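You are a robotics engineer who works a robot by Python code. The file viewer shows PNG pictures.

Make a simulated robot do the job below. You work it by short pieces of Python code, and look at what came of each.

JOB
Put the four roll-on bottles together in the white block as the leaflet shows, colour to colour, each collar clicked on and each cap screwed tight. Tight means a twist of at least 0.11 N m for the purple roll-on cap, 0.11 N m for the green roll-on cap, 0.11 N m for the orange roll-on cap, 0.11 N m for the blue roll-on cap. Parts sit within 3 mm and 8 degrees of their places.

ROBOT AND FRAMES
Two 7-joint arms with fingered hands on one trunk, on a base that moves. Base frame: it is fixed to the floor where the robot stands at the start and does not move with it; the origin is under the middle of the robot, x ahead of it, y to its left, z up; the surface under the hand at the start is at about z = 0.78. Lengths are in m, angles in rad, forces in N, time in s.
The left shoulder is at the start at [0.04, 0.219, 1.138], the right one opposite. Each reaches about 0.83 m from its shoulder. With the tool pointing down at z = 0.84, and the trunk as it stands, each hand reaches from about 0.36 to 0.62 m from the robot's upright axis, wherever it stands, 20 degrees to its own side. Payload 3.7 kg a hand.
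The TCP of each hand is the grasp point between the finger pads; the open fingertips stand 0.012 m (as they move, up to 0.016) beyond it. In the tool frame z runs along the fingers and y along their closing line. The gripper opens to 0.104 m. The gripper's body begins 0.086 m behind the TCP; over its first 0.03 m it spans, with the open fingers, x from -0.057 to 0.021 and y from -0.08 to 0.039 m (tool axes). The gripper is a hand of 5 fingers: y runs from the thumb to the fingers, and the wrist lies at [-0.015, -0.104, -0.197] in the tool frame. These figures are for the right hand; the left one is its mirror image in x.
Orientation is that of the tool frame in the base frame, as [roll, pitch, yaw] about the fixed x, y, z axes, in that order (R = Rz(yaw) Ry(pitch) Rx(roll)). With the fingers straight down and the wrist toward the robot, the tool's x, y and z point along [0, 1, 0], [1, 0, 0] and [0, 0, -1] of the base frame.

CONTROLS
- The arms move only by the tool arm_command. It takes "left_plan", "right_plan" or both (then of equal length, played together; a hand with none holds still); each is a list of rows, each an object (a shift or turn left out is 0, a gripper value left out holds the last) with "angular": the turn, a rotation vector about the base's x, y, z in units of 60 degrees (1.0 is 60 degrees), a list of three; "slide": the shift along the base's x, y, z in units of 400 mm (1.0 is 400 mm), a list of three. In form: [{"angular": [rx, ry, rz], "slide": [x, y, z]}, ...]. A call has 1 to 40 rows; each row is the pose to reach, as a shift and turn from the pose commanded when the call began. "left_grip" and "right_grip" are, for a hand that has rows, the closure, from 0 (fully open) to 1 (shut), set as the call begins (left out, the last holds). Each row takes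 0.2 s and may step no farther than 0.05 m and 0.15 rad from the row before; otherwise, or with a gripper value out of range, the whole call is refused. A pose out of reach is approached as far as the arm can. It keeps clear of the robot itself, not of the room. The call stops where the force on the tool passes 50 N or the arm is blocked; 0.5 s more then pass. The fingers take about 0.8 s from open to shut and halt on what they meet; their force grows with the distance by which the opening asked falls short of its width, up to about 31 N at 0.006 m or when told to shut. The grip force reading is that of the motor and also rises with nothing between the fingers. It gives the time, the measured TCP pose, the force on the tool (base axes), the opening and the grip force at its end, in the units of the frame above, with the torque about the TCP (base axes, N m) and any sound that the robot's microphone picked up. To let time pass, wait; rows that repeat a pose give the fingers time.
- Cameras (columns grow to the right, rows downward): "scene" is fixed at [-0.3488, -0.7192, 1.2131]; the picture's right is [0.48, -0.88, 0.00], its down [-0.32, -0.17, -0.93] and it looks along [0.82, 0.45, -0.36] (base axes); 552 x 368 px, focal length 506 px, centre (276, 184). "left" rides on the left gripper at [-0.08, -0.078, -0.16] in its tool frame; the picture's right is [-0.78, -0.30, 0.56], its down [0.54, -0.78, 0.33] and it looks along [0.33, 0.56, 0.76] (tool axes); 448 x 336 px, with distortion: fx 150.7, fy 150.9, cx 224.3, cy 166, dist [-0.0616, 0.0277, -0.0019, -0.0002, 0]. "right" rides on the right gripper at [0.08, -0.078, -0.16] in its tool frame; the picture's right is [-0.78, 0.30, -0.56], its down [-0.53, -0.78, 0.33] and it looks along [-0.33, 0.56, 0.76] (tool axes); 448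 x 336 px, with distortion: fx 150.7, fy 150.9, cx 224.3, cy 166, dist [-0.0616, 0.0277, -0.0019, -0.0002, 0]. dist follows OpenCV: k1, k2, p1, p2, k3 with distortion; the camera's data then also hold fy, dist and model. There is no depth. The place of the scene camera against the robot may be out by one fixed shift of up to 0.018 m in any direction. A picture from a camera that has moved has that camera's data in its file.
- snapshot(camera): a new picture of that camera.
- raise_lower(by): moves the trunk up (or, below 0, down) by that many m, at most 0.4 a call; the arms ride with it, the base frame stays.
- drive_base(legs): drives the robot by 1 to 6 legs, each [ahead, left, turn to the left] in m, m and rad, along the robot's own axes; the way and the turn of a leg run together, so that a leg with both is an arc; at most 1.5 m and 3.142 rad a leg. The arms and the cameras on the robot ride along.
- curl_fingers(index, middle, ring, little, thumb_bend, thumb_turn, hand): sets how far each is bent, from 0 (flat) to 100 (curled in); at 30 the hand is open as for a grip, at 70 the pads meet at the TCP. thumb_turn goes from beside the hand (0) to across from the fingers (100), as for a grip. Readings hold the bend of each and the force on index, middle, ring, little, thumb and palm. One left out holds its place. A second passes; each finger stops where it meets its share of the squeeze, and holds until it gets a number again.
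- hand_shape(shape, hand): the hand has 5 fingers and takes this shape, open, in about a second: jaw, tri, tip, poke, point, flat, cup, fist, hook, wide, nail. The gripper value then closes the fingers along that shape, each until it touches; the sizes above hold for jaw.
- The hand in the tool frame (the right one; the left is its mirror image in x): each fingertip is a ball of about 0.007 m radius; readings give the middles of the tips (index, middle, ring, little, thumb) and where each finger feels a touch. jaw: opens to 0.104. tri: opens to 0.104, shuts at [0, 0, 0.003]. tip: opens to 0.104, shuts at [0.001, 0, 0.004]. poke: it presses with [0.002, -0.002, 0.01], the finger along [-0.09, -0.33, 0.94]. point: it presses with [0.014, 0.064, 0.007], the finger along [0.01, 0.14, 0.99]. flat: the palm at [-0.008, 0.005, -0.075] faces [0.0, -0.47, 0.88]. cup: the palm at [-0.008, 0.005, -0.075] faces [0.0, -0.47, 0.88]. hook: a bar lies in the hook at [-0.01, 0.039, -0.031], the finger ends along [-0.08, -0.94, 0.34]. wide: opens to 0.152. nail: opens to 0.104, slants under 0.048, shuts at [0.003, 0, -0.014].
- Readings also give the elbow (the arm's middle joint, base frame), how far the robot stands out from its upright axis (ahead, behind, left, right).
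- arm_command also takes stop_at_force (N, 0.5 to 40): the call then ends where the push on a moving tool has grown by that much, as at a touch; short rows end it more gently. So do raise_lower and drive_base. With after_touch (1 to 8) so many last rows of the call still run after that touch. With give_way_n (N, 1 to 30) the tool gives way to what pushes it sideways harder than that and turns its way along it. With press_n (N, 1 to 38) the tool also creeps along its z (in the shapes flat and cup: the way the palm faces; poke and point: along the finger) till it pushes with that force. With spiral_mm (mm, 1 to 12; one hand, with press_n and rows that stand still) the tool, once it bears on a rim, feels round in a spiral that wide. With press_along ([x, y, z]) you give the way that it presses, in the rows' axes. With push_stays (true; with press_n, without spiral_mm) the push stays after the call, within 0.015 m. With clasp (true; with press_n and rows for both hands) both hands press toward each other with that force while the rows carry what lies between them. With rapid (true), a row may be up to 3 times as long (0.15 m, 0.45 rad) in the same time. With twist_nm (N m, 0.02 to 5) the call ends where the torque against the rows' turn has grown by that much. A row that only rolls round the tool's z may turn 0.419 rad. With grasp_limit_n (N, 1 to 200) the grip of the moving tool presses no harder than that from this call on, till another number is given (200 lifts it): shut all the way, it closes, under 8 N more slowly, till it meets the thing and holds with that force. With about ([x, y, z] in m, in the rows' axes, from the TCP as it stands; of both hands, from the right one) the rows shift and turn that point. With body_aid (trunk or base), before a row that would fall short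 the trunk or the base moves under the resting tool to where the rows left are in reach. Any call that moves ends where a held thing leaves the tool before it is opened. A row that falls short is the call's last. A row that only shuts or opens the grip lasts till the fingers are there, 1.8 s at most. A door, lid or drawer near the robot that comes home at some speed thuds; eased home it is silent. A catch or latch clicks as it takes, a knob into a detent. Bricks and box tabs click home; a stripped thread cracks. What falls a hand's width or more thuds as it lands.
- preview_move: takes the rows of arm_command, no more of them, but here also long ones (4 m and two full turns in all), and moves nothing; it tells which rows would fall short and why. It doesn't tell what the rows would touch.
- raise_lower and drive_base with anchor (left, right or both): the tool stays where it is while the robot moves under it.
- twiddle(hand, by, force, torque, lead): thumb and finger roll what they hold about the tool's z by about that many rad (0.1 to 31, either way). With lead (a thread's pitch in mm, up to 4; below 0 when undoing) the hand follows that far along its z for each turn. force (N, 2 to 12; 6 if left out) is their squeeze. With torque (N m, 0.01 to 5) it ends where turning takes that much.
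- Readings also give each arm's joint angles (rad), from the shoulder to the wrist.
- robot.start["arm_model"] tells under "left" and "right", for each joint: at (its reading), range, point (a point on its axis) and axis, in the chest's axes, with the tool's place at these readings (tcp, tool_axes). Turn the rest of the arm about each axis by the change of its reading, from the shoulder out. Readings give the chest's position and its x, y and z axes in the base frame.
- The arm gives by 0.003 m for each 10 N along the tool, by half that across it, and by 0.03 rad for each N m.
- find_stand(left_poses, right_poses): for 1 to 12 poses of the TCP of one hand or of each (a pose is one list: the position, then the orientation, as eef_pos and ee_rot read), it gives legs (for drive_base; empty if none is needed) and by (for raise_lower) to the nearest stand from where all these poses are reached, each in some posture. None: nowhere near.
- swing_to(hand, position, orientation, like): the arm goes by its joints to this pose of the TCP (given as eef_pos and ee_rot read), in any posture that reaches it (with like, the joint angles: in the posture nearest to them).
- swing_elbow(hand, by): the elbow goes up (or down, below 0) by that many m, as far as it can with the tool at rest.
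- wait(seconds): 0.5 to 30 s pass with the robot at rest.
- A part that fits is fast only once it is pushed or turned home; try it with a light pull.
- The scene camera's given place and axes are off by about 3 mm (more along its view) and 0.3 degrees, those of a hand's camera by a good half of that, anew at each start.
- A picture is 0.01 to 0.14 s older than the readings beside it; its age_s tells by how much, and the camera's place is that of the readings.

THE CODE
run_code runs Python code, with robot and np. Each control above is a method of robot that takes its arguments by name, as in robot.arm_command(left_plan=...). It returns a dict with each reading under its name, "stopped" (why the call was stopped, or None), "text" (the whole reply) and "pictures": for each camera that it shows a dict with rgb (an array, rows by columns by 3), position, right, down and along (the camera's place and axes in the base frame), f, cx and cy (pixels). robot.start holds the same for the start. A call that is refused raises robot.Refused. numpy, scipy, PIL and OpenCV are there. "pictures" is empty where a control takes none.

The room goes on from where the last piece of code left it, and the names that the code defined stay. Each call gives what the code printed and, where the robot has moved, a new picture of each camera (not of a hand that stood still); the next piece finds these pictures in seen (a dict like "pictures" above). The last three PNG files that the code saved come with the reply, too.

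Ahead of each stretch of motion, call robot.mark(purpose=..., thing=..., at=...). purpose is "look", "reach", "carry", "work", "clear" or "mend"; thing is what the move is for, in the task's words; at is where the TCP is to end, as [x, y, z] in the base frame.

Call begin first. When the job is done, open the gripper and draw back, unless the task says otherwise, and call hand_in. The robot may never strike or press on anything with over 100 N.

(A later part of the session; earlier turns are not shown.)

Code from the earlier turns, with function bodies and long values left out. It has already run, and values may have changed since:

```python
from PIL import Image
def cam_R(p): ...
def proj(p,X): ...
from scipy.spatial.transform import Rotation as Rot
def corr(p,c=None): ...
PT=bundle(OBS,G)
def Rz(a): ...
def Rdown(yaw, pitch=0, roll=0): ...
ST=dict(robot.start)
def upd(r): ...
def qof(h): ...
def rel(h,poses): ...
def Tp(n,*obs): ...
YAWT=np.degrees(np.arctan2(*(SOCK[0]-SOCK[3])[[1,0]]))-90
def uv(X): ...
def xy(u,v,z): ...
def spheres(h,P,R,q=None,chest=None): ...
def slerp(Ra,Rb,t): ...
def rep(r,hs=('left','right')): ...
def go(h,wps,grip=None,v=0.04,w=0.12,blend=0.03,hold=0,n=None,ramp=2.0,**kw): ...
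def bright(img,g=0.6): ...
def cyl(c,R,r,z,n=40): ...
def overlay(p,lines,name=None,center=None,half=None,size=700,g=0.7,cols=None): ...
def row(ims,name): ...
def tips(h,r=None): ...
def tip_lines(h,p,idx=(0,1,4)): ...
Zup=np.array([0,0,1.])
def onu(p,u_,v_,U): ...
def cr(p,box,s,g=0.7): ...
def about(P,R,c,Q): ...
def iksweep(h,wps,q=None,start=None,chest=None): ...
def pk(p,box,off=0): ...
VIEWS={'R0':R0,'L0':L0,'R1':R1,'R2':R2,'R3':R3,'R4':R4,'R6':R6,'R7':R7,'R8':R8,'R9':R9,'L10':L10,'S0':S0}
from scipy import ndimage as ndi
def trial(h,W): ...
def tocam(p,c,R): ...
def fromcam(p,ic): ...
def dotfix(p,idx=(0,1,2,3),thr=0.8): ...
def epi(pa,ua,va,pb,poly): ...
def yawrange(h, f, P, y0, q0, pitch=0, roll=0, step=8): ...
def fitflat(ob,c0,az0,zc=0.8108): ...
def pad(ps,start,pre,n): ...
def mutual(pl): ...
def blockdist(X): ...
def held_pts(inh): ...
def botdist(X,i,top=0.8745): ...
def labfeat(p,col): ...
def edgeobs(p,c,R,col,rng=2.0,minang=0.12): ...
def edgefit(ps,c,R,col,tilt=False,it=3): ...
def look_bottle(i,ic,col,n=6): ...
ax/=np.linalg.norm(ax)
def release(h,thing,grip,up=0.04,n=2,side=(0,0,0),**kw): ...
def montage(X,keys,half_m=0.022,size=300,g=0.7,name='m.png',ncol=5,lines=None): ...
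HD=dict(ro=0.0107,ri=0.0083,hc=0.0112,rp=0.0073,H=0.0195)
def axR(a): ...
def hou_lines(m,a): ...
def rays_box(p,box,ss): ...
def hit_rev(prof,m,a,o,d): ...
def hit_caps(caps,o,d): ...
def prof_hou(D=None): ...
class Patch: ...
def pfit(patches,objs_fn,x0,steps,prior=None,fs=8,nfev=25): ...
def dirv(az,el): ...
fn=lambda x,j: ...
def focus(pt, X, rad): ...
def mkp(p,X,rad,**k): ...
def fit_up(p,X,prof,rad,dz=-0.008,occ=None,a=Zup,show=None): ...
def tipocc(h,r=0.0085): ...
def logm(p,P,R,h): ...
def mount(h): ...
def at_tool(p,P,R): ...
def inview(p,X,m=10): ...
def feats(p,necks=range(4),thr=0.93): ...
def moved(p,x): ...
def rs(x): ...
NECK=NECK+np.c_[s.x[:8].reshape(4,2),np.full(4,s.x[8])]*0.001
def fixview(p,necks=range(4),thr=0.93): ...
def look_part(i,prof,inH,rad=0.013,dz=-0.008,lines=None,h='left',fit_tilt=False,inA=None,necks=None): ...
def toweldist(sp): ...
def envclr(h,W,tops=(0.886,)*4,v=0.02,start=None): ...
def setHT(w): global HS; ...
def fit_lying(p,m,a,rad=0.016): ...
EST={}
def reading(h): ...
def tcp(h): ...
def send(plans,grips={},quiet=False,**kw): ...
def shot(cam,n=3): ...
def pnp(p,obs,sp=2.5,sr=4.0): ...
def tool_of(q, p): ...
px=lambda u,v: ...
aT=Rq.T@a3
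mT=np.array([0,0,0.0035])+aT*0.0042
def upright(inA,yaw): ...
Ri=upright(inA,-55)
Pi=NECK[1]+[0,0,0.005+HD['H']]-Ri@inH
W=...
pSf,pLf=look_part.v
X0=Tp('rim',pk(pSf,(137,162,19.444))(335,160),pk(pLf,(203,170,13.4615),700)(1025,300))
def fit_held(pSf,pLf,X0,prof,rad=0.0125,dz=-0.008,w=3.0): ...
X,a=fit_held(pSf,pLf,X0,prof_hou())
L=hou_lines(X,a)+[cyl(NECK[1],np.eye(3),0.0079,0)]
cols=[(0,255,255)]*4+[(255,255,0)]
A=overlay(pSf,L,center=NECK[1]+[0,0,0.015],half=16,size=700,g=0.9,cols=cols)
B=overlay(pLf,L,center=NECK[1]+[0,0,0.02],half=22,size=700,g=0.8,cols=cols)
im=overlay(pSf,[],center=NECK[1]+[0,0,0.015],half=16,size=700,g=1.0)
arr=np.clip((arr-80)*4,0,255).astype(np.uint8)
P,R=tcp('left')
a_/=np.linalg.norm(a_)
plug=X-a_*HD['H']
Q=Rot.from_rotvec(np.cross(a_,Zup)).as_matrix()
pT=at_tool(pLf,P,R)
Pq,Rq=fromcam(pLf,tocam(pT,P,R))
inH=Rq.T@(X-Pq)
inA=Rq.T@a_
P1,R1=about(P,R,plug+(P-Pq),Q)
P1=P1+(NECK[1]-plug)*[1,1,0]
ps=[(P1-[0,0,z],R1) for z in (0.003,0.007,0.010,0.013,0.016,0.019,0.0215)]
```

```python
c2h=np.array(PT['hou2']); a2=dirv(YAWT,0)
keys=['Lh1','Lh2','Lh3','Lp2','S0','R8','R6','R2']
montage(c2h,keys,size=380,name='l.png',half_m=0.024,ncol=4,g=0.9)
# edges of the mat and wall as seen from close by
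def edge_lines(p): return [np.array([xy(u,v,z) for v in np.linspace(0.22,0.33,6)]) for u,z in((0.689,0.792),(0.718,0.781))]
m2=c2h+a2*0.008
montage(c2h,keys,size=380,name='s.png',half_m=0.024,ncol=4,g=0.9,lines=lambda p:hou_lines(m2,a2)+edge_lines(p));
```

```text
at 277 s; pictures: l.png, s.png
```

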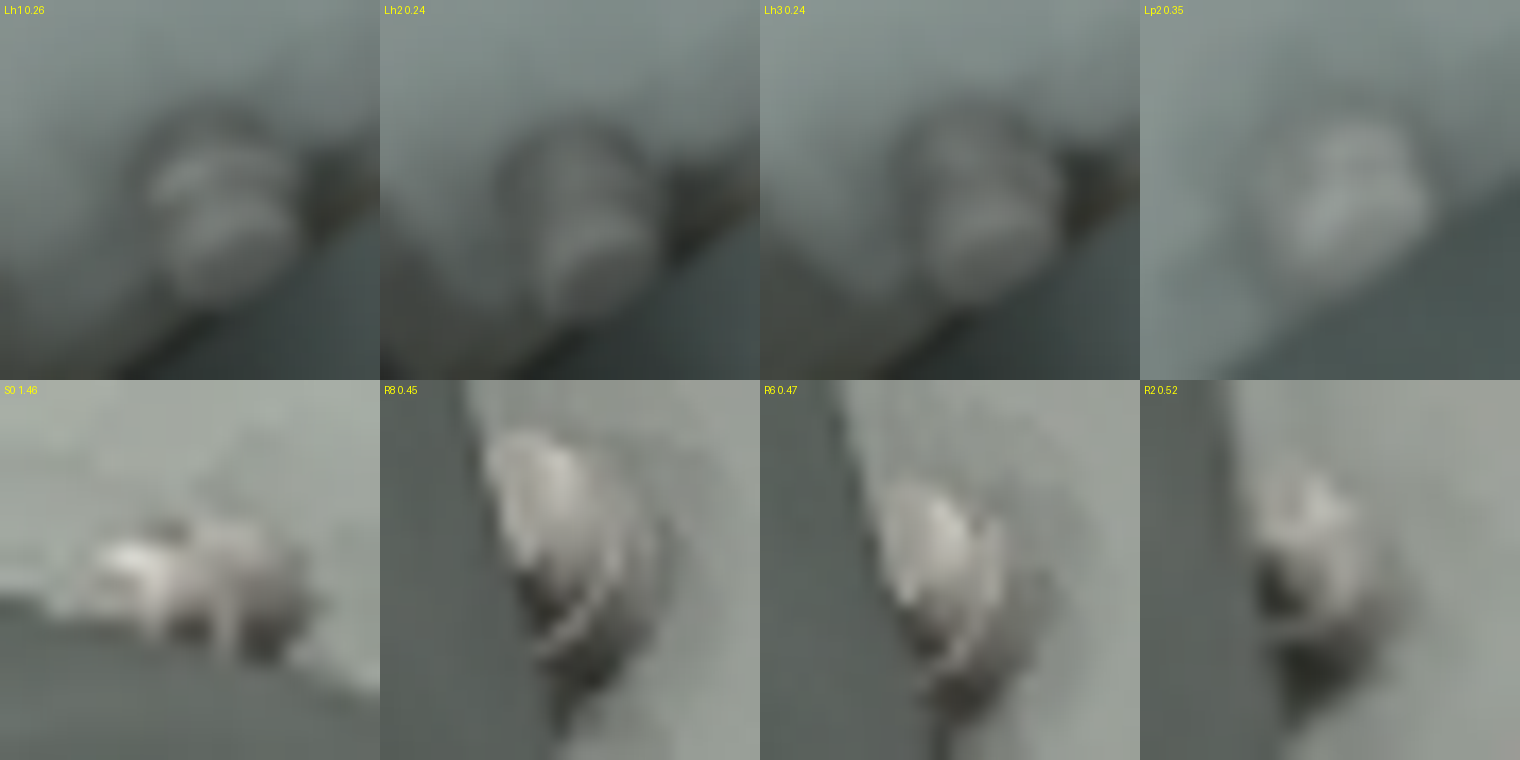

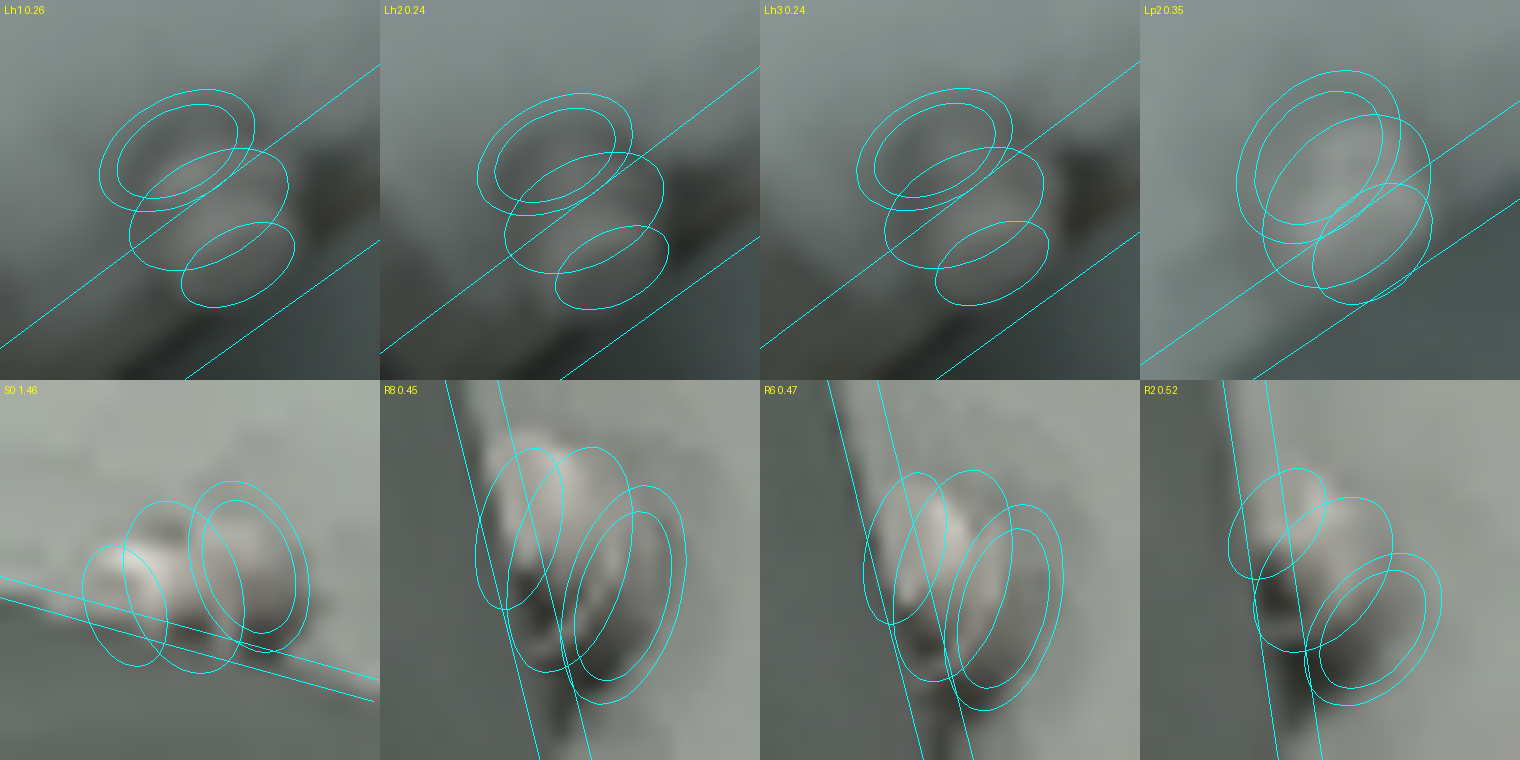

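```python
def edge_obs(p,v0=0.29,v1=0.36):
    # u of the mat's back edge in this view, from the brightness step
    pc=corr(p); us=np.arange(0.680,0.712,0.0005); out=[]
    g=p['rgb'].astype(float)@[0.3,0.59,0.11]
    for u in us:
        q=proj(pc,np.array([xy(u,v,0.792) for v in np.linspace(v0,v1,12)])); out.append(ndi.map_coordinates(g,[q[:,1],q[:,0]],order=1).mean())
    return us,np.array(out)
import matplotlib; matplotlib.use('Agg'); import matplotlib.pyplot as plt
fig,ax=plt.subplots(figsize=(9,5))
for k in ('Lh1','Lh2','Lp2','R8','R6','S0'):
    us,o=edge_obs(VIEWS[k],*( (0.20,0.25) if k in('Lh1','Lh2') else (0.295,0.33))); ax.plot(us,o,label=k)
ax.legend(); ax.grid(); fig.savefig('l.png')
cr(VIEWS['Lh1'],(185,95,305,195),9,0.6).save('s.png')
```

```text
Traceback (most recent call last):
  File "code161", line 8, in <module>
    import matplotlib; matplotlib.use('Agg'); import matplotlib.pyplot as plt
    ^^^^^^^^^^^^^^^^^
ModuleNotFoundError: No module named 'matplotlib'
at 277 s; pictures: none, as the robot has not moved
```

```python
for k in ('Lh1','Lh2','Lp2','R8','R6','S0'):
    us,o=edge_obs(VIEWS[k],*( (0.20,0.25) if k in('Lh1','Lh2') else (0.295,0.33))); print(k,o[::3].round(0).astype(int).tolist())
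print((us[::3]*1000).round(1).tolist())
cr(VIEWS['Lh1'],(185,95,305,195),9,0.6).save('s.png')
```

```text
Lh1 [74, 73, 73, 72, 71, 71, 70, 68, 65, 63, 66, 71, 75, 77, 78, 81, 85, 88, 90, 93, 94, 95]
Lh2 [74, 74, 74, 73, 72, 71, 71, 68, 66, 66, 71, 75, 78, 79, 82, 86, 89, 92, 94, 95, 96, 97]
Lp2 [73, 73, 73, 73, 73, 73, 74, 79, 86, 95, 103, 109, 113, 115, 115, 116, 115, 115, 115, 116, 116, 117]
R8 [7, 13, 14, 14, 14, 20, 20, 21, 23, 35, 40, 43, 46, 46, 57, 56, 56, 57, 69, 69, 69, 69]
R6 [27, 27, 34, 34, 33, 33, 41, 46, 55, 63, 68, 81, 81, 80, 80, 92, 93, 93, 93, 105, 104, 105]
S0 [90, 90, 89, 90, 92, 99, 108, 120, 132, 142, 149, 153, 154, 154, 153, 154, 155, 157, 158, 158, 158, 158]
[680.0, 681.5, 683.0, 684.5, 686.0, 687.5, 689.0, 690.5, 692.0, 693.5, 695.0, 696.5, 698.0, 699.5, 701.0, 702.5, 704.0, 705.5, 707.0, 708.5, 710.0, 711.5]
at 277 s; pictures: s.png
```

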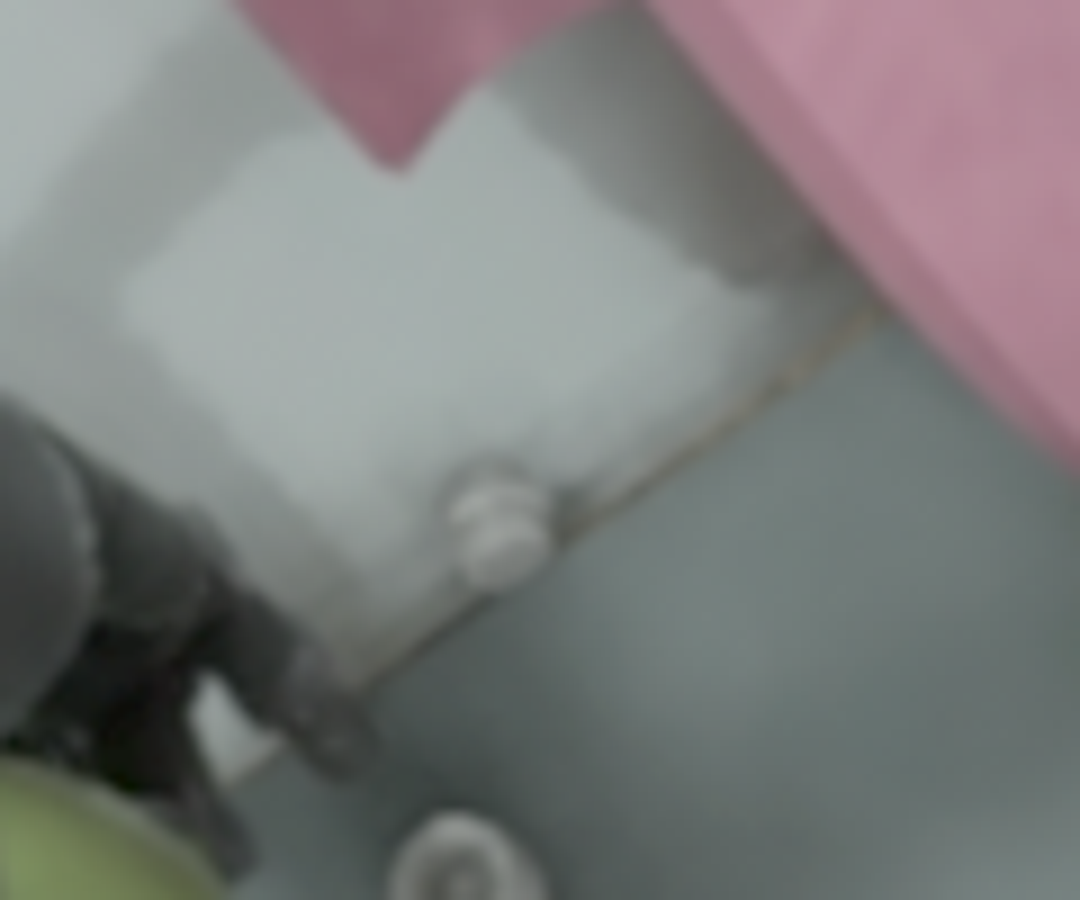

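```python
UM=0.692
class Patch2(Patch):
    def env(s,um=UM):
        t=(0.792-s.o[2])/s.d[:,2]; u=(s.o+t[:,None]*s.d)@Rz(YAWT)[:,0]; s.Tocc=np.where(u<um,t,np.inf); return s
def mk2(p,X,rad,um=UM):
    pt=Patch2(p,X,rad); focus(pt,X,rad); return pt.env(um)
keys=['Lh1','Lh2','Lh3','Lp2','S0','R8','R6']
PS=[mk2(VIEWS[k],c2h,0.018) for k in keys]
best=None
for az0,el0 in ((-5,0),(0,-15),(5,-25)):
    fn=lambda x,j:[(prof_hou(),x[:3]+dirv(x[3],x[4])*0.009+(cam_R(corr(PS[j].p))[:2].T@x[5+2*j:7+2*j]),dirv(x[3],x[4]))]
    x,e=pfit(PS,fn,list(c2h)+[az0,el0]+[0]*14,[0.0005]*3+[2.5,2.5]+[0.0005]*14,prior=lambda x:x[5:]*6000,nfev=10)
    print(uv(x[:3]).round(4),x[3:5].round(1),(x[5:]*1000).round(1),round(e,2))
    if best is None or e<best[1]: best=(x,e)
x=best[0]; [pt.model(fn(x,j)) for j,pt in enumerate(PS)]; row([p.show(220) for p in PS],'s.png')
```

```text
[0.7095 0.2753 0.7888] [-10.7   6.1] [ 1.  -2.6 -0.7 -0.7  1.9 -2.5  0.2 -4.9  0.6 -0.3 -0.9 -0.2 -1.5  2.8] 5.33
[0.7112 0.2737 0.7884] [ -6.8 -11.9] [ 0.1 -0.6 -1.5  1.2  1.1 -0.5 -1.1 -3.3 -1.4 -1.2 -2.8 -2.6 -3.7  0.5] 5.39
[0.7095 0.2711 0.7916] [ -7.8 -18.8] [-0.9  1.  -2.3  2.9  0.1  1.2 -2.8  0.6 -1.4  2.  -4.5 -2.  -5.6  1. ] 5.55
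[None, None, None, None, None, None, None]
at 277 s; pictures: s.png
```

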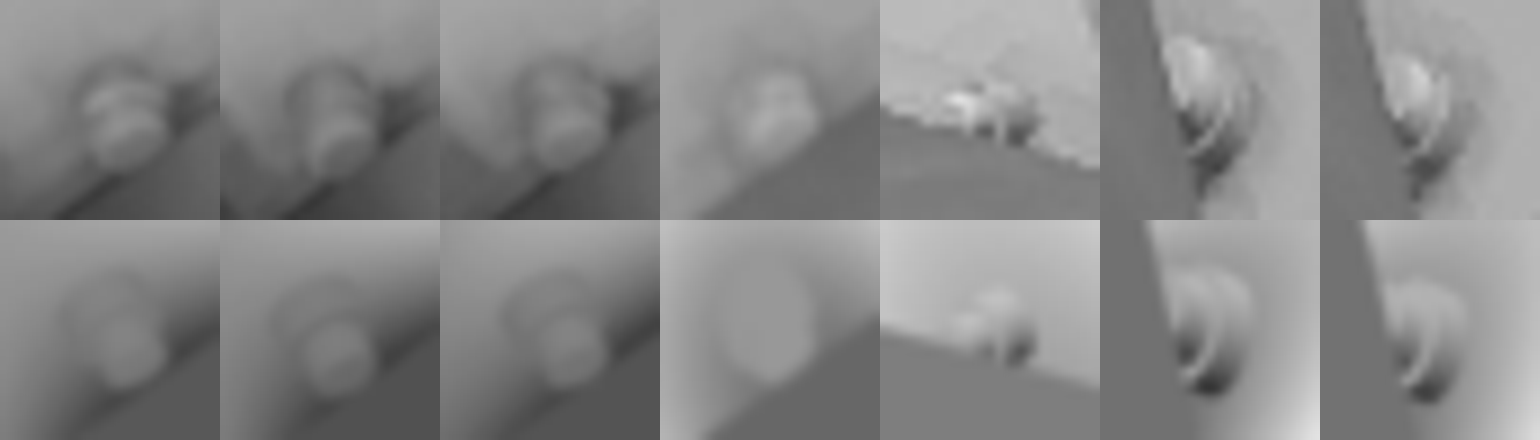

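```python
pS=shot('scene',4); pSf=dotfix(pS)
def pinkmask(p):
    a=p['rgb'].astype(float); return (a[...,0]>a[...,1]*1.28)&(a[...,2]>a[...,1]*1.02)&(a[...,0]>50)
ims=[]
for k in ('Lh1','Lp2','Lh0'):
    ims.append(Image.fromarray(bright(VIEWS[k]['rgb'],0.7)).resize((784,588),Image.BICUBIC))
row(ims[:2],'l.png'); row([ims[2],cr(pSf,(140,60,260,200),4.2,0.8)],'s.png')
for k in ('Lh1','Lp2','Lh0'): print(k,uv(corr(VIEWS[k])['position']).round(3))
```

```text
dotfix scene 4 [0.4 0.1 0. ]
[None, None]
[None, None]
Lh1 [0.557 0.225 0.99 ]
Lp2 [0.432 0.299 1.001]
Lh0 [0.253 0.02  1.055]
at 277 s; pictures: l.png, s.png
```

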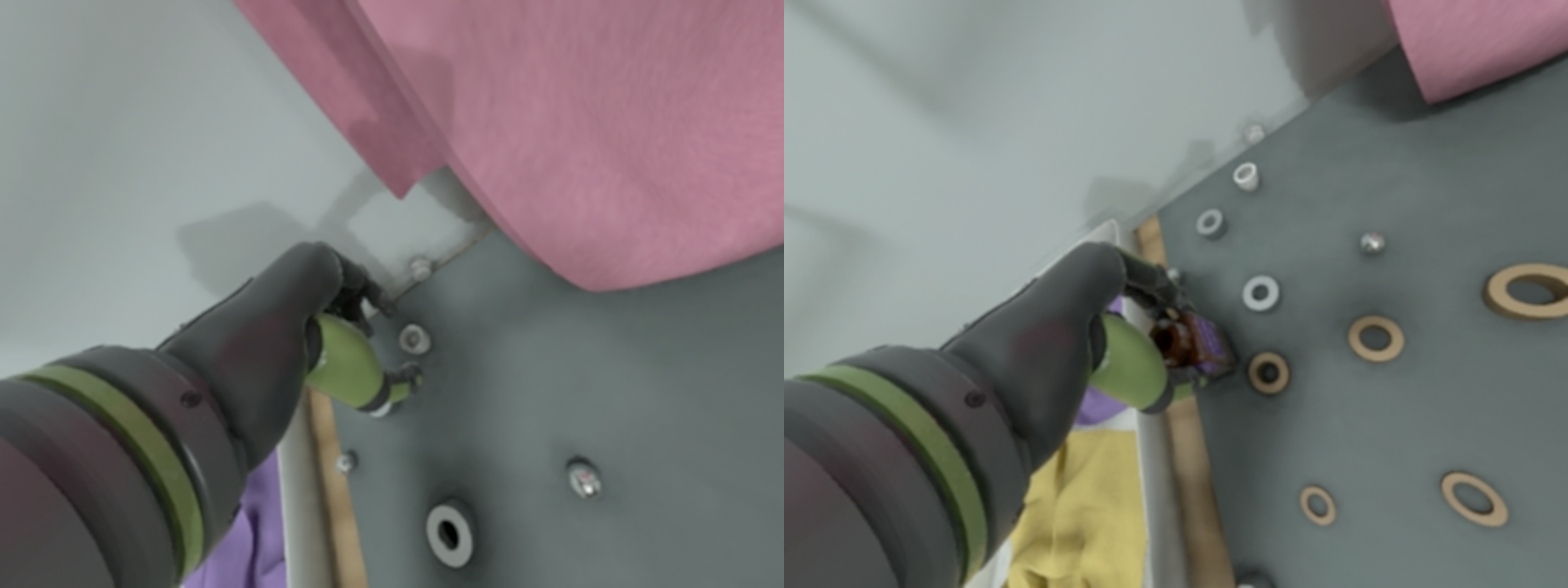

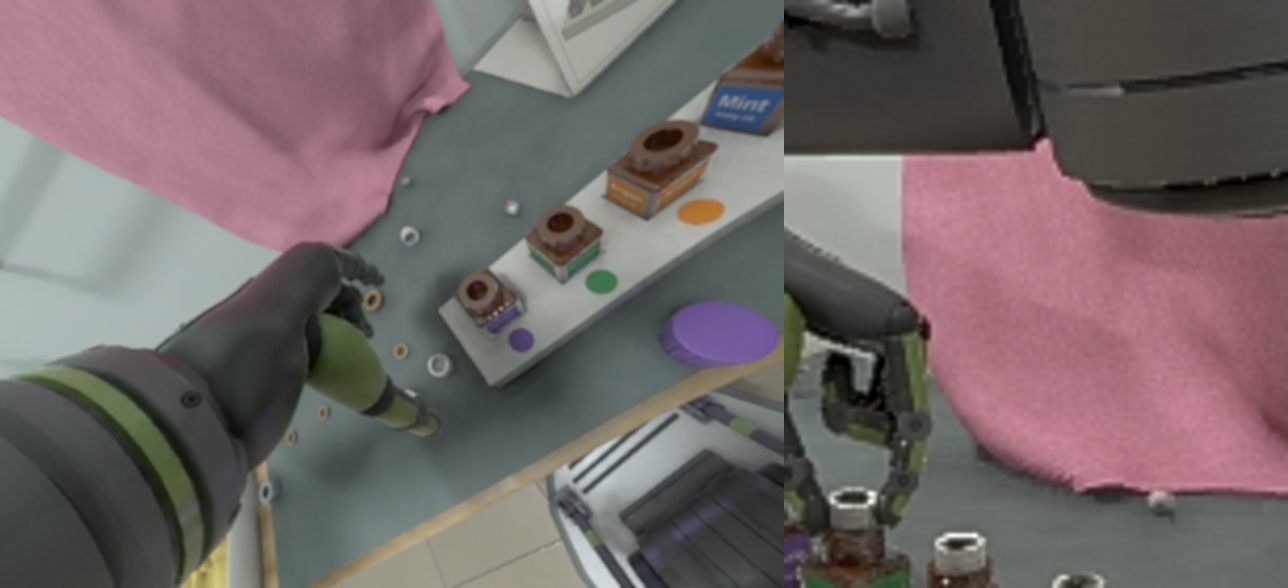

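```python
A=pk(VIEWS['Lh1'],(0,0,1.75)); B=pk(VIEWS['Lp2'],(0,0,1.75),784)
Tp('front corner',A(590,291),B(1428,103))
polyB=[B(*q)[1:] for q in [(1428,103),(1405,50),(1388,0)]]
for q in [(545,265),(500,220),(450,155)]: print(q,epi(VIEWS['Lh1'],*A(*q)[1:],VIEWS['Lp2'],polyB))
S=pk(pSf,(140,60,4.2),784); polyS=[S(*q)[1:] for q in [(1010,465),(960,420),(930,370),(910,300),(902,230),(902,155)]]
for q in [(545,265),(500,220),(450,155),(400,75),(360,10)]: print(q,epi(VIEWS['Lh1'],*A(*q)[1:],pSf,polyS))
print('back corner on u=0.655',uv(onu(corr(VIEWS['Lh1']),*A(402,198)[1:],0.655)))
```

```text
front corner [0.6233 0.0751 0.8118] uv [0.6014 0.1803 0.8118] [0.0049 0.0049]
(545, 265) (array([0.598, 0.207, 0.893]), 0.0004)
(500, 220) (array([0.628, 0.2  , 0.88 ]), 0.009)
(450, 155) (array([0.633, 0.203, 0.898]), 0.025)
(545, 265) (array([0.596, 0.209, 0.898]), 0.0001)
(500, 220) (array([0.6  , 0.215, 0.928]), 0.0001)
(450, 155) (array([0.605, 0.217, 0.951]), 0.0002)
(400, 75) (array([0.607, 0.218, 0.968]), 0.0005)
(360, 10) (array([0.608, 0.218, 0.973]), 0.0052)
back corner on u=0.655 [0.60517071 0.3441283  0.91080716]
at 277 s; pictures: none, as the robot has not moved
```

```python
P,R=tcp('left'); setHT(0.036)
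c2h=xy(0.7125,0.274,0.7888)
for ph in (42,45,48):
    Rg=Rdown(YAWT-90,0,ph); Pg=c2h-Rg[:,2]*0.0035
    W=[(P+[0,0,0.03],R),(xy(0.50,0.20,0.90),slerp(R,Rg,0.6)),(xy(0.66,0.29,0.85),Rg),(Pg+[-0.01,0,0.02],Rg),(Pg,Rg)]
    print(ph,iksweep('left',W)[1],iksweep('left',W,chest=[0.002,-0.002,1.04])[1],iksweep('left',W,chest=[0.05,-0.002,1.138])[1])
    print(robot.preview_move(left_plan=rel('left',W))['text'].split('\n')[0])
print(ST['stands out'],ST['trunk travel left (down, up)'])
```

```text
42 0.030587196536802214 0.003210407111845506 0.00020356369669593012
left hand would fall short: row 4, 5 (row 4: the arm is stretched; short by 0.011 m and 0.0 rad; the last pose is in reach with the trunk moved by -0.15 m; with body_aid the robot looks for a place from which the rows are in reach)
45 0.025114097598170314 0.0002651394208116894 0.00020355409427093768
left hand would fall short: row 4, 5 (row 4: the arm is stretched; short by 0.004 m and 0.0 rad; the last pose is in reach with the trunk moved by -0.1 m; with body_aid the robot looks for a place from which the rows are in reach)
48 0.02251875836320556 0.00027653412860421814 0.0002825466433245784
left hand would fall short: row 5 (row 5: the arm is stretched; short by 0.019 m and 0.0 rad; the last pose is in reach with the trunk moved by -0.05 m; with body_aid the robot looks for a place from which the rows are in reach)
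[0.418, 0.36, 0.391, 0.602] [-0.375, 0.096]
at 277 s; pictures: scene
```

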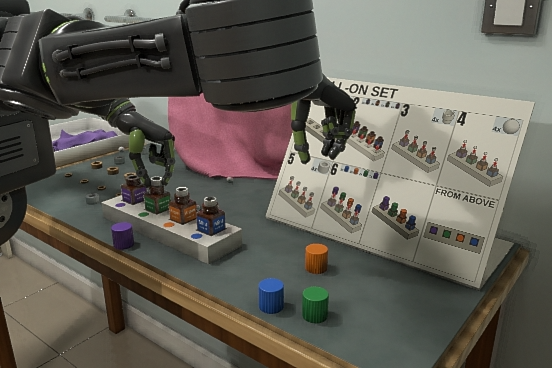

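```python
def virt(st):
    x,y,hd=st; b=np.array(ST['robot x, y, heading'][:2]+[0]); Q=Rz(-hd)
    return lambda P,R:(b+Q@(np.array(P)-b-[x,y,0]),Q@R)
def pv(h,W,st=(0,0,0)):
    f=virt(st); W=[f(*w) for w in W]; t=robot.preview_move(**{h+'_plan':rel(h,W)})['text'].split('\n')[0]; return t[:150]
Rg=Rdown(YAWT-90,0,45); Pg=c2h-Rg[:,2]*0.0035
Wg=[(xy(0.45,0.10,0.93),slerp(R,Rg,0.5)),(xy(0.66,0.29,0.85),Rg),(Pg+[0.008,0,0],Rg)]
for st in [(0.045,0,0),(0.01,0,-10),(0,0,-13),(0,0,-16),(0.0,0.03,-14)]:
    print(st,'groove:',pv('left',Wg,st))
    for i,yw,ro in ((0,-55,26),(0,-100,26),(0,-25,26),(0,-55,0),(1,-55,0),(2,-55,0),(3,-55,0)):
        print('    s%d'%i,yw,ro,pv('left',[(NECK[i]+[0.03,0,0.06],Rdown(yw,0,ro)),(NECK[i]+[0,0,0.01],Rdown(yw,0,ro))],st))
```

```text
(0.045, 0, 0) groove: every row is in reach
    s0 -55 26 every row is in reach
    s0 -100 26 every row is in reach
    s0 -25 26 every row is in reach
    s0 -55 0 every row is in reach
    s1 -55 0 every row is in reach
    s2 -55 0 every row is in reach
    s3 -55 0 every row is in reach
(0.01, 0, -10) groove: every row is in reach
    s0 -55 26 every row is in reach
    s0 -100 26 every row is in reach
    s0 -25 26 every row is in reach
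    s0 -55 0 every row is in reach
    s1 -55 0 every row is in reach
    s2 -55 0 every row is in reach
    s3 -55 0 every row is in reach
(0, 0, -13) groove: every row is in reach
    s0 -55 26 every row is in reach
    s0 -100 26 every row is in reach
    s0 -25 26 every row is in reach
    s0 -55 0 every row is in reach
    s1 -55 0 every row is in reach
    s2 -55 0 every row is in reach
    s3 -55 0 every row is in reach
(0, 0, -16) groove: every row is in reach
    s0 -55 26 every row is in reach
    s0 -100 26 every row is in reach
    s0 -25 26 every row is in reach
    s0 -55 0 every row is in reach
    s1 -55 0 every row is in reach
    s2 -55 0 every row is in reach
    s3 -55 0 every row is in reach
(0.0, 0.03, -14) groove: every row is in reach
    s0 -55 26 every row is in reach
    s0 -100 26 every row is in reach
    s0 -25 26 every row is in reach
    s0 -55 0 every row is in reach
    s1 -55 0 every row is in reach
    s2 -55 0 every row is in reach
    s3 -55 0 every row is in reach
at 277 s; pictures: scene
```

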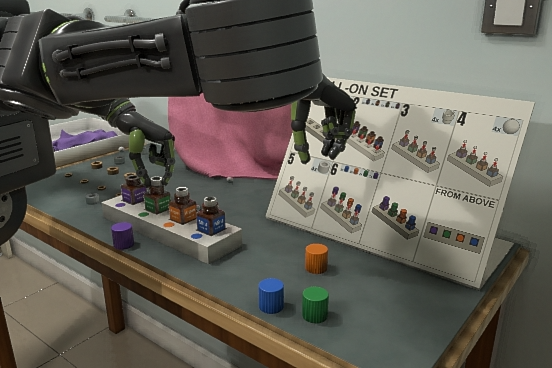

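```python
r=release('left','white housing',0.65,up=0.04,n=3)
pS=shot('scene',8); pSf=fixview(pS,[0],0.9)
overlay(pSf,sum([hou_lines(NECK[i]+[0,0,0.0105],Zup)[:3] for i in (1,2,3)],[]),name='s.png',center=NECK[2],half=48,size=1152,g=0.7)
b0=np.array(ST['robot x, y, heading']); E0={h:tcp(h) for h in('left','right')}
robot.mark(purpose='reach',thing='white housing',at=Pg.tolist())
r=robot.drive_base(legs=[[0.045,0,0]]); upd(r); rep(r); print(b0,r['robot x, y, heading'],r['chest position'],r['chest axes'])
EST.clear()
```

```text
est left [ 0.331  -0.1052  0.9238] reading-commanded [-1.7 -0.8 -0.1]
t 279.1 stopped: None
  left pos [0.3298, -0.1057, 0.9237] rot [3.084, 0.435, 0.587] F [0.0, 0.3, 0.1] T [0.0, 0.01, -0.01] w 0.0372 gf 0.1 ff [0.1, 0.1, 0.0, 0.1, 0.0, 0.1] q [1.67, 0.42, -1.84, 2.04, 1.31, -0.54, 0.95]
  > left joints allow a turn about the tool's z of: [0.0, -2.967]
fixview scene [('d', 0), ('d', 1), ('d', 2), ('d', 3), ('n', 0)] [-0.1  0.1 -0.1  0.1  0.3  0. ] [ 0.   0.   0.  -0.   0.   0.  -0.1 -0.  -0.   0. ]
t 280.6 stopped: None
  left pos [0.3777, -0.1062, 0.9231] rot [3.083, 0.435, 0.585] F [1.1, 0.0, -0.2] T [0.02, 0.0, 0.02] w 0.0372 gf 0.0 ff [0.1, 0.0, 0.0, 0.0, 0.0, 0.0] q [1.67, 0.41, -1.84, 2.04, 1.31, -0.54, 0.95]
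  right pos [0.3979, -0.4258, 0.9811] rot [-3.135, -0.004, 1.134] F [-0.1, 0.3, 0.7] T [-0.02, 0.01, 0.0] w 0.0333 gf 0.1 ff [0.0, 0.0, 0.0, 0.1, 0.0, 0.0] q [1.01, 1.83, -0.93, 2.34, -1.96, 1.21, -2.05]
[-0.0031 -0.0017  0.006 ] [0.0446, 0.0022, 0.001] [0.0482, -0.0019, 1.1371] [[1.0, -0.0001, -0.0019], [0.0001, 1.0, 0.0017], [0.0019, -0.0017, 1.0]]
at 281 s; pictures: scene, right, left, s.png
```

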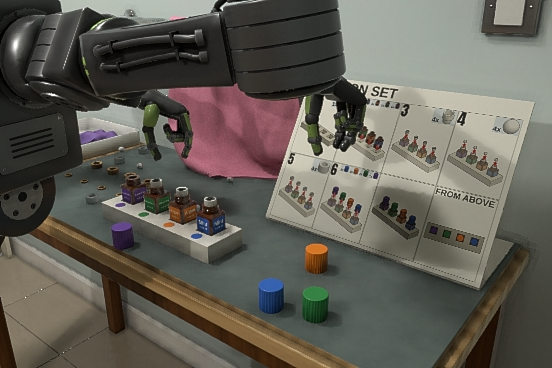

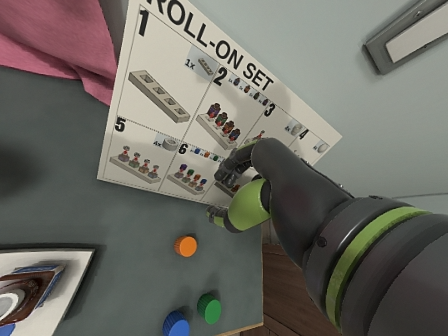

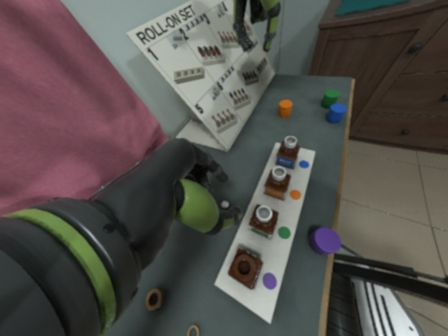

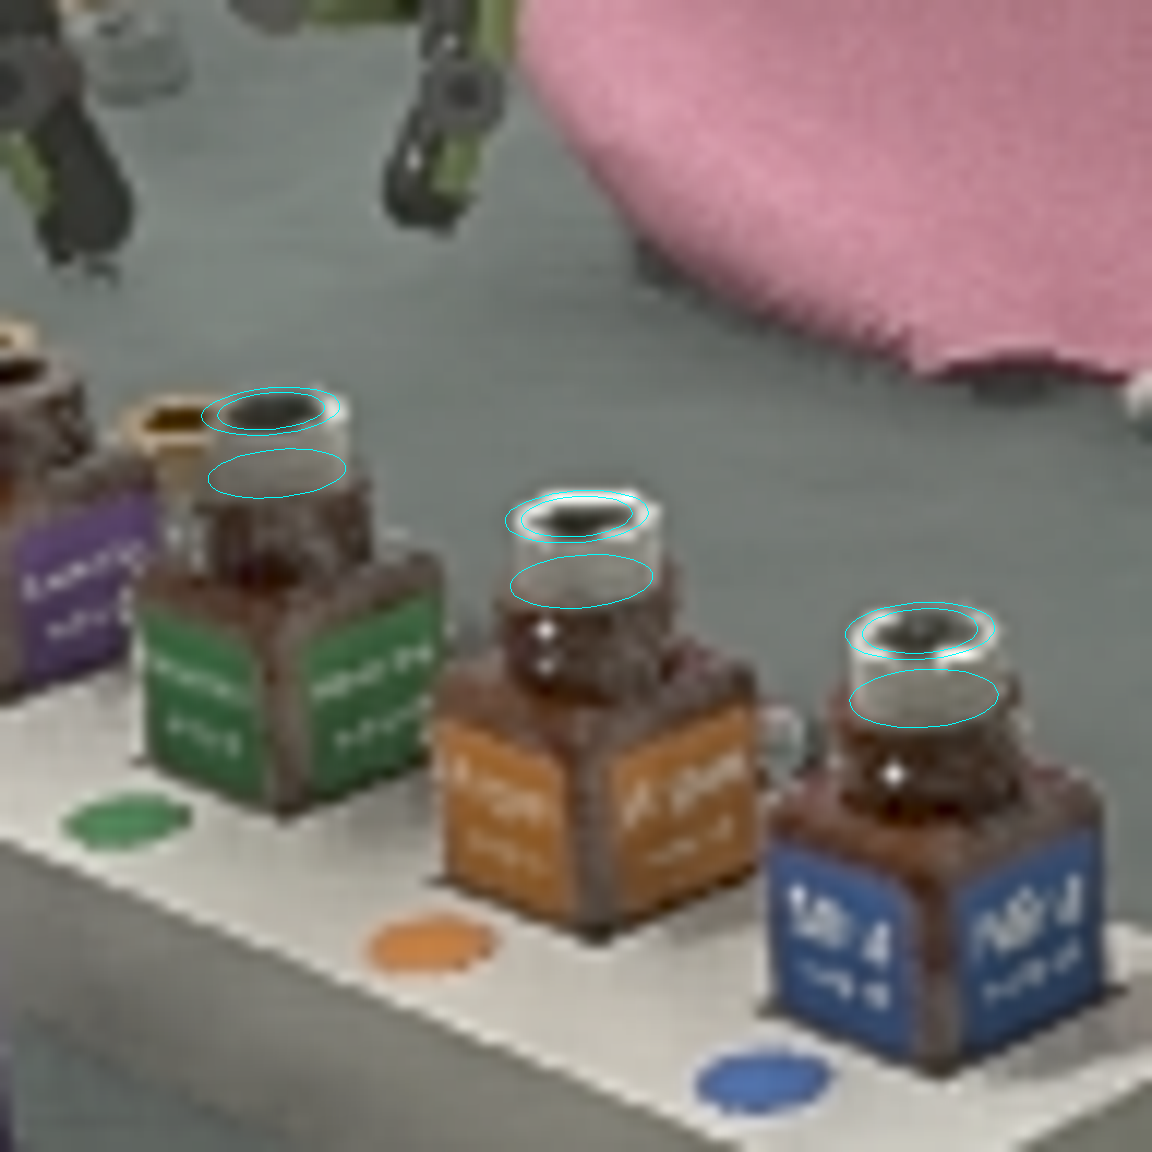

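```python
pL=shot('left',5); pT=at_tool(pL,*tcp('left')); q=fixview(pT,[0]); Pq,Rq=tool_of(q,pT); print(Pq.round(4))
EST['left']=(np.array([0.3777,-0.1055,0.9235])*0.5+Pq*0.5,tcp('left')[1])
def toweldist(sp):
    best=9
    for c_,r_ in sp:
        u,v,z=uv(c_); uu=np.interp(z,[0.79,0.86,0.95,1.14],[0.585,0.595,0.603,0.638]); vv=np.interp(z,[0.80,0.89,0.95,1.14],[0.18,0.21,0.22,0.24])
        best=min(best,np.hypot(max(0,uu-u),max(0,v-vv))-r_, np.linalg.norm([max(0,abs(u-0.655)-0.005),max(0,v-0.238),max(0,0.911-z)])-r_)
    return best
P,R=tcp('left'); Ph=Pg+xy(-0.018,0.002,0.026)
W=[(xy(0.46,0.12,0.93),slerp(R,Rg,0.5)),(xy(0.58,0.30,0.885),slerp(R,Rg,0.95)),(xy(0.665,0.292,0.835),Rg),(Ph,Rg)]
trial('left',W+[(Pg,Rg)]); print(envclr('left',W+[(Pg,Rg)]))
print([(i,round(0.7195-uv(c_)[0]-r_,3),round(c_[2]-r_-0.792,3),round(toweldist([(c_,r_)]),3)) for i,(c_,r_) in enumerate(spheres('left',Pg,Rg))])
robot.mark(purpose='reach',thing='white housing',at=Pg.tolist())
r=go('left',W,v=0.04,hold=2)
pS=shot('scene',6); pL=shot('left',10); pT=at_tool(pL,*tcp('left')); pSf=dotfix(pS); VIEWS['Lh5']=pT
m2=xy(0.7195,0.274,0.7888); a2=dirv(YAWT,0)
A=overlay(pSf,hou_lines(m2,a2)+tip_lines('left',pSf,(0,4)),center=m2+[0,0,0.02],half=30,size=700,g=0.8)
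B=overlay(pT,hou_lines(m2,a2)+tip_lines('left',pT,(0,4)),center=m2+[0,0,0.008],half=36,size=700,g=0.7)
row([A,B],'s.png'); overlay(pT,[],name='l.png',center=m2+[0,0,0.008],half=36,size=800,g=0.8);
```

```text
fixview left [('d', 0), ('d', 1), ('d', 2), ('d', 3), ('n', 0)] [ 1.3 -0.1  0.3  0.5 -0.5 -1.9] [-0.   0.2 -0.2 -0.4  0.   0.2  0.1  0.   0.  -0. ]
[ 0.379  -0.1063  0.9234]
18 every row is in reach | q [ 1.18  0.42 -1.43  0.69  2.34 -0.72 -2.33] 0.0 -0.01 ('table', 0)
(np.float64(-0.0065), 'towel', 9, 26, 30)
[(0, np.float64(-0.0), np.float64(-0.01), np.float64(0.062)), (1, np.float64(0.011), np.float64(0.001), np.float64(0.049)), (2, np.float64(0.013), np.float64(0.031), np.float64(0.068)), (3, np.float64(-0.0), np.float64(-0.01), np.float64(0.112)), (4, np.float64(0.027), np.float64(0.01), np.float64(0.032)), (5, np.float64(0.009), np.float64(-0.001), np.float64(0.118)), (6, np.float64(0.024), np.float64(0.014), np.float64(0.105)), (7, np.float64(-0.003), np.float64(0.043), np.float64(0.036)), (8, np.float64(0.046), np.float64(0.035), np.float64(0.028)), (9, np.float64(0.02), np.float64(0.061), np.float64(0.015)), (10, np.float64(0.045), np.float64(0.034), np.float64(0.076)), (11, np.float64(0.035), np.float64(0.046), np.float64(0.023)), (12, np.float64(0.06), np.float64(0.071), np.float64(0.062)), (13, np.float64(0.083), np.float64(0.094), np.float64(0.101)), (14, np.float64(0.149), np.float64(0.026), np.float64(0.135)), (15, np.float64(0.121), np.float64(0.054), np.float64(0.114))]
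  est left [0.7292 0.1537 0.8169] reading-commanded [ 0.8 -0.8 -1.2]
t 284.7 stopped: None
  left pos [0.7298, 0.1531, 0.8161] rot [-3.137, -0.781, -0.173] F [0.05, -0.18, -0.2] T [-0.01, 0.03, -0.02] w 0.0372 gf 0.0 ff [0.0, 0.0, 0.0, 0.0, 0.1, 0.0] q [1.22, 0.55, -1.48, 0.93, 2.27, -0.65, -2.17]
  > left joints allow a turn about the tool's z of: [3.142, -6.283]
dotfix scene 4 [0.5 0.1 0. ]
[(160, 113, 11.666666666666666), (200, 162, 9.722222222222221)]
at 285 s; pictures: scene, left, s.png, l.png
```

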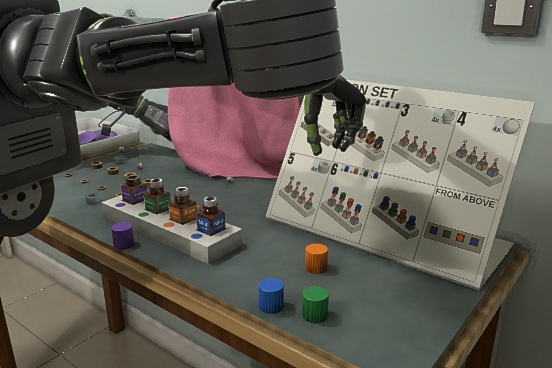

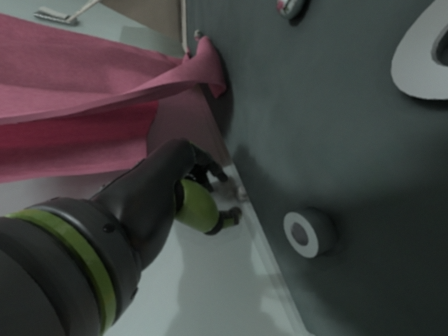

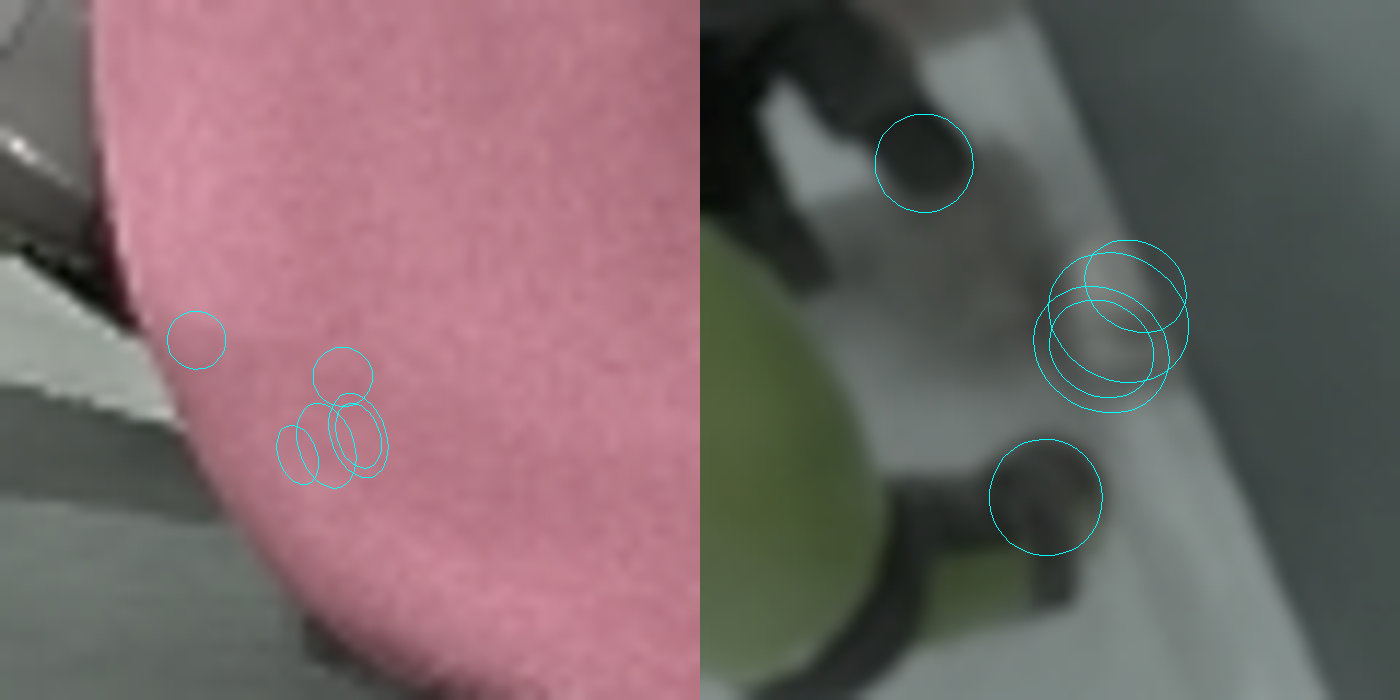

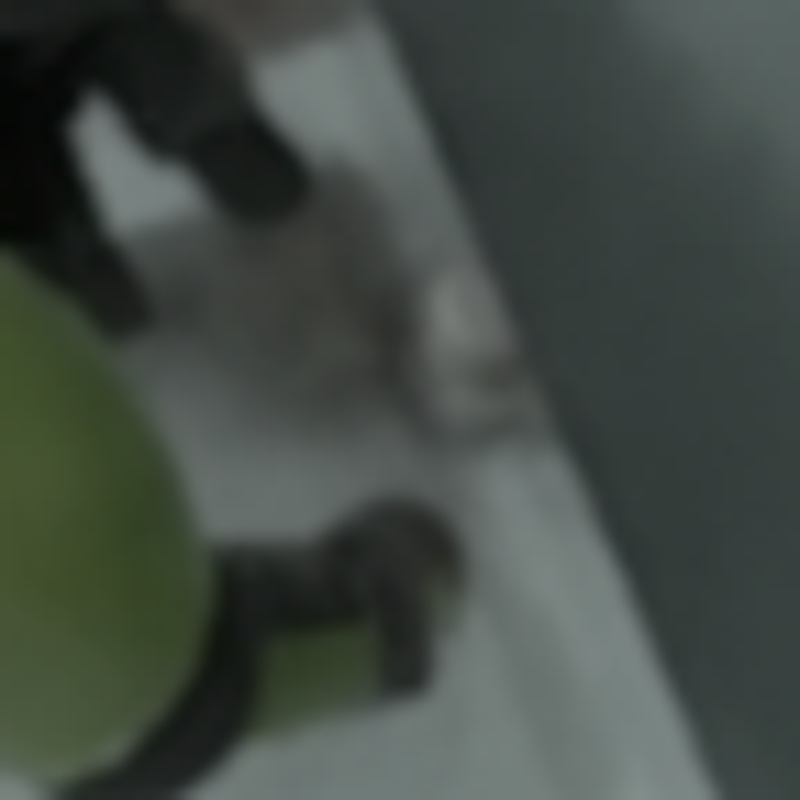

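```python
P,R=tcp('left'); tipoff=R[:,2]*0.0035; print(uv(P+tipoff))
ps=[(xy(u,0.273,z)-tipoff,Rg) for u,z in ((0.699,0.809),(0.7045,0.800),(0.708,0.793),(0.710,0.7895),(0.712,0.789),(0.714,0.789),(0.716,0.789))]
r=send({'left':ps},stop_at_force=2.0); P,R=tcp('left'); print('tips',[uv(t).round(4) for t in tips('left')[[0,4]]])
pL=shot('left',10); pT=at_tool(pL,*tcp('left')); VIEWS['Lh6']=pT
B=overlay(pT,hou_lines(m2,a2)+tip_lines('left',pT,(0,4)),center=m2,half=32,size=760,g=0.6); A=overlay(pT,[],center=m2,half=32,size=760,g=0.6)
row([A,B],'s.png')
```

```text
[0.69478655 0.27580496 0.81444428]
  est left [0.7439 0.1482 0.7916] reading-commanded [-0.3 -0.2 -1. ]
t 287.0 stopped: stopped in row 7 (left hand): the force on the tool changed by as much as was asked; the commanded pose now lies on the row's line, as far along as the tool got
  left pos [0.7437, 0.1481, 0.7909] rot [-3.137, -0.781, -0.173] F [-2.4, 0.3, -0.9] T [-0.03, 0.02, -0.05] w 0.0372 gf 0.1 ff [1.6, 0.0, 0.0, 0.1, 0.6, 0.1] q [1.17, 0.44, -1.41, 0.73, 2.29, -0.7, -2.29]
  > left_touch: [[0.005, 0.0269, 0.0113], -, -, -, [0.005, -0.0285, 0.0114]]
  > left joints allow a turn about the tool's z of: [1.571, -2.443]
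  > stopped in row 7 (left hand): the force on the tool changed by as much as was asked; the commanded pose now lies on the row's line, as far along as the tool got
tips [array([0.7106, 0.2477, 0.7887]), array([0.7089, 0.2993, 0.7892])]
[(195, 166, 11.875), (195, 166, 11.875)]
at 287 s; pictures: scene, left, s.png
```

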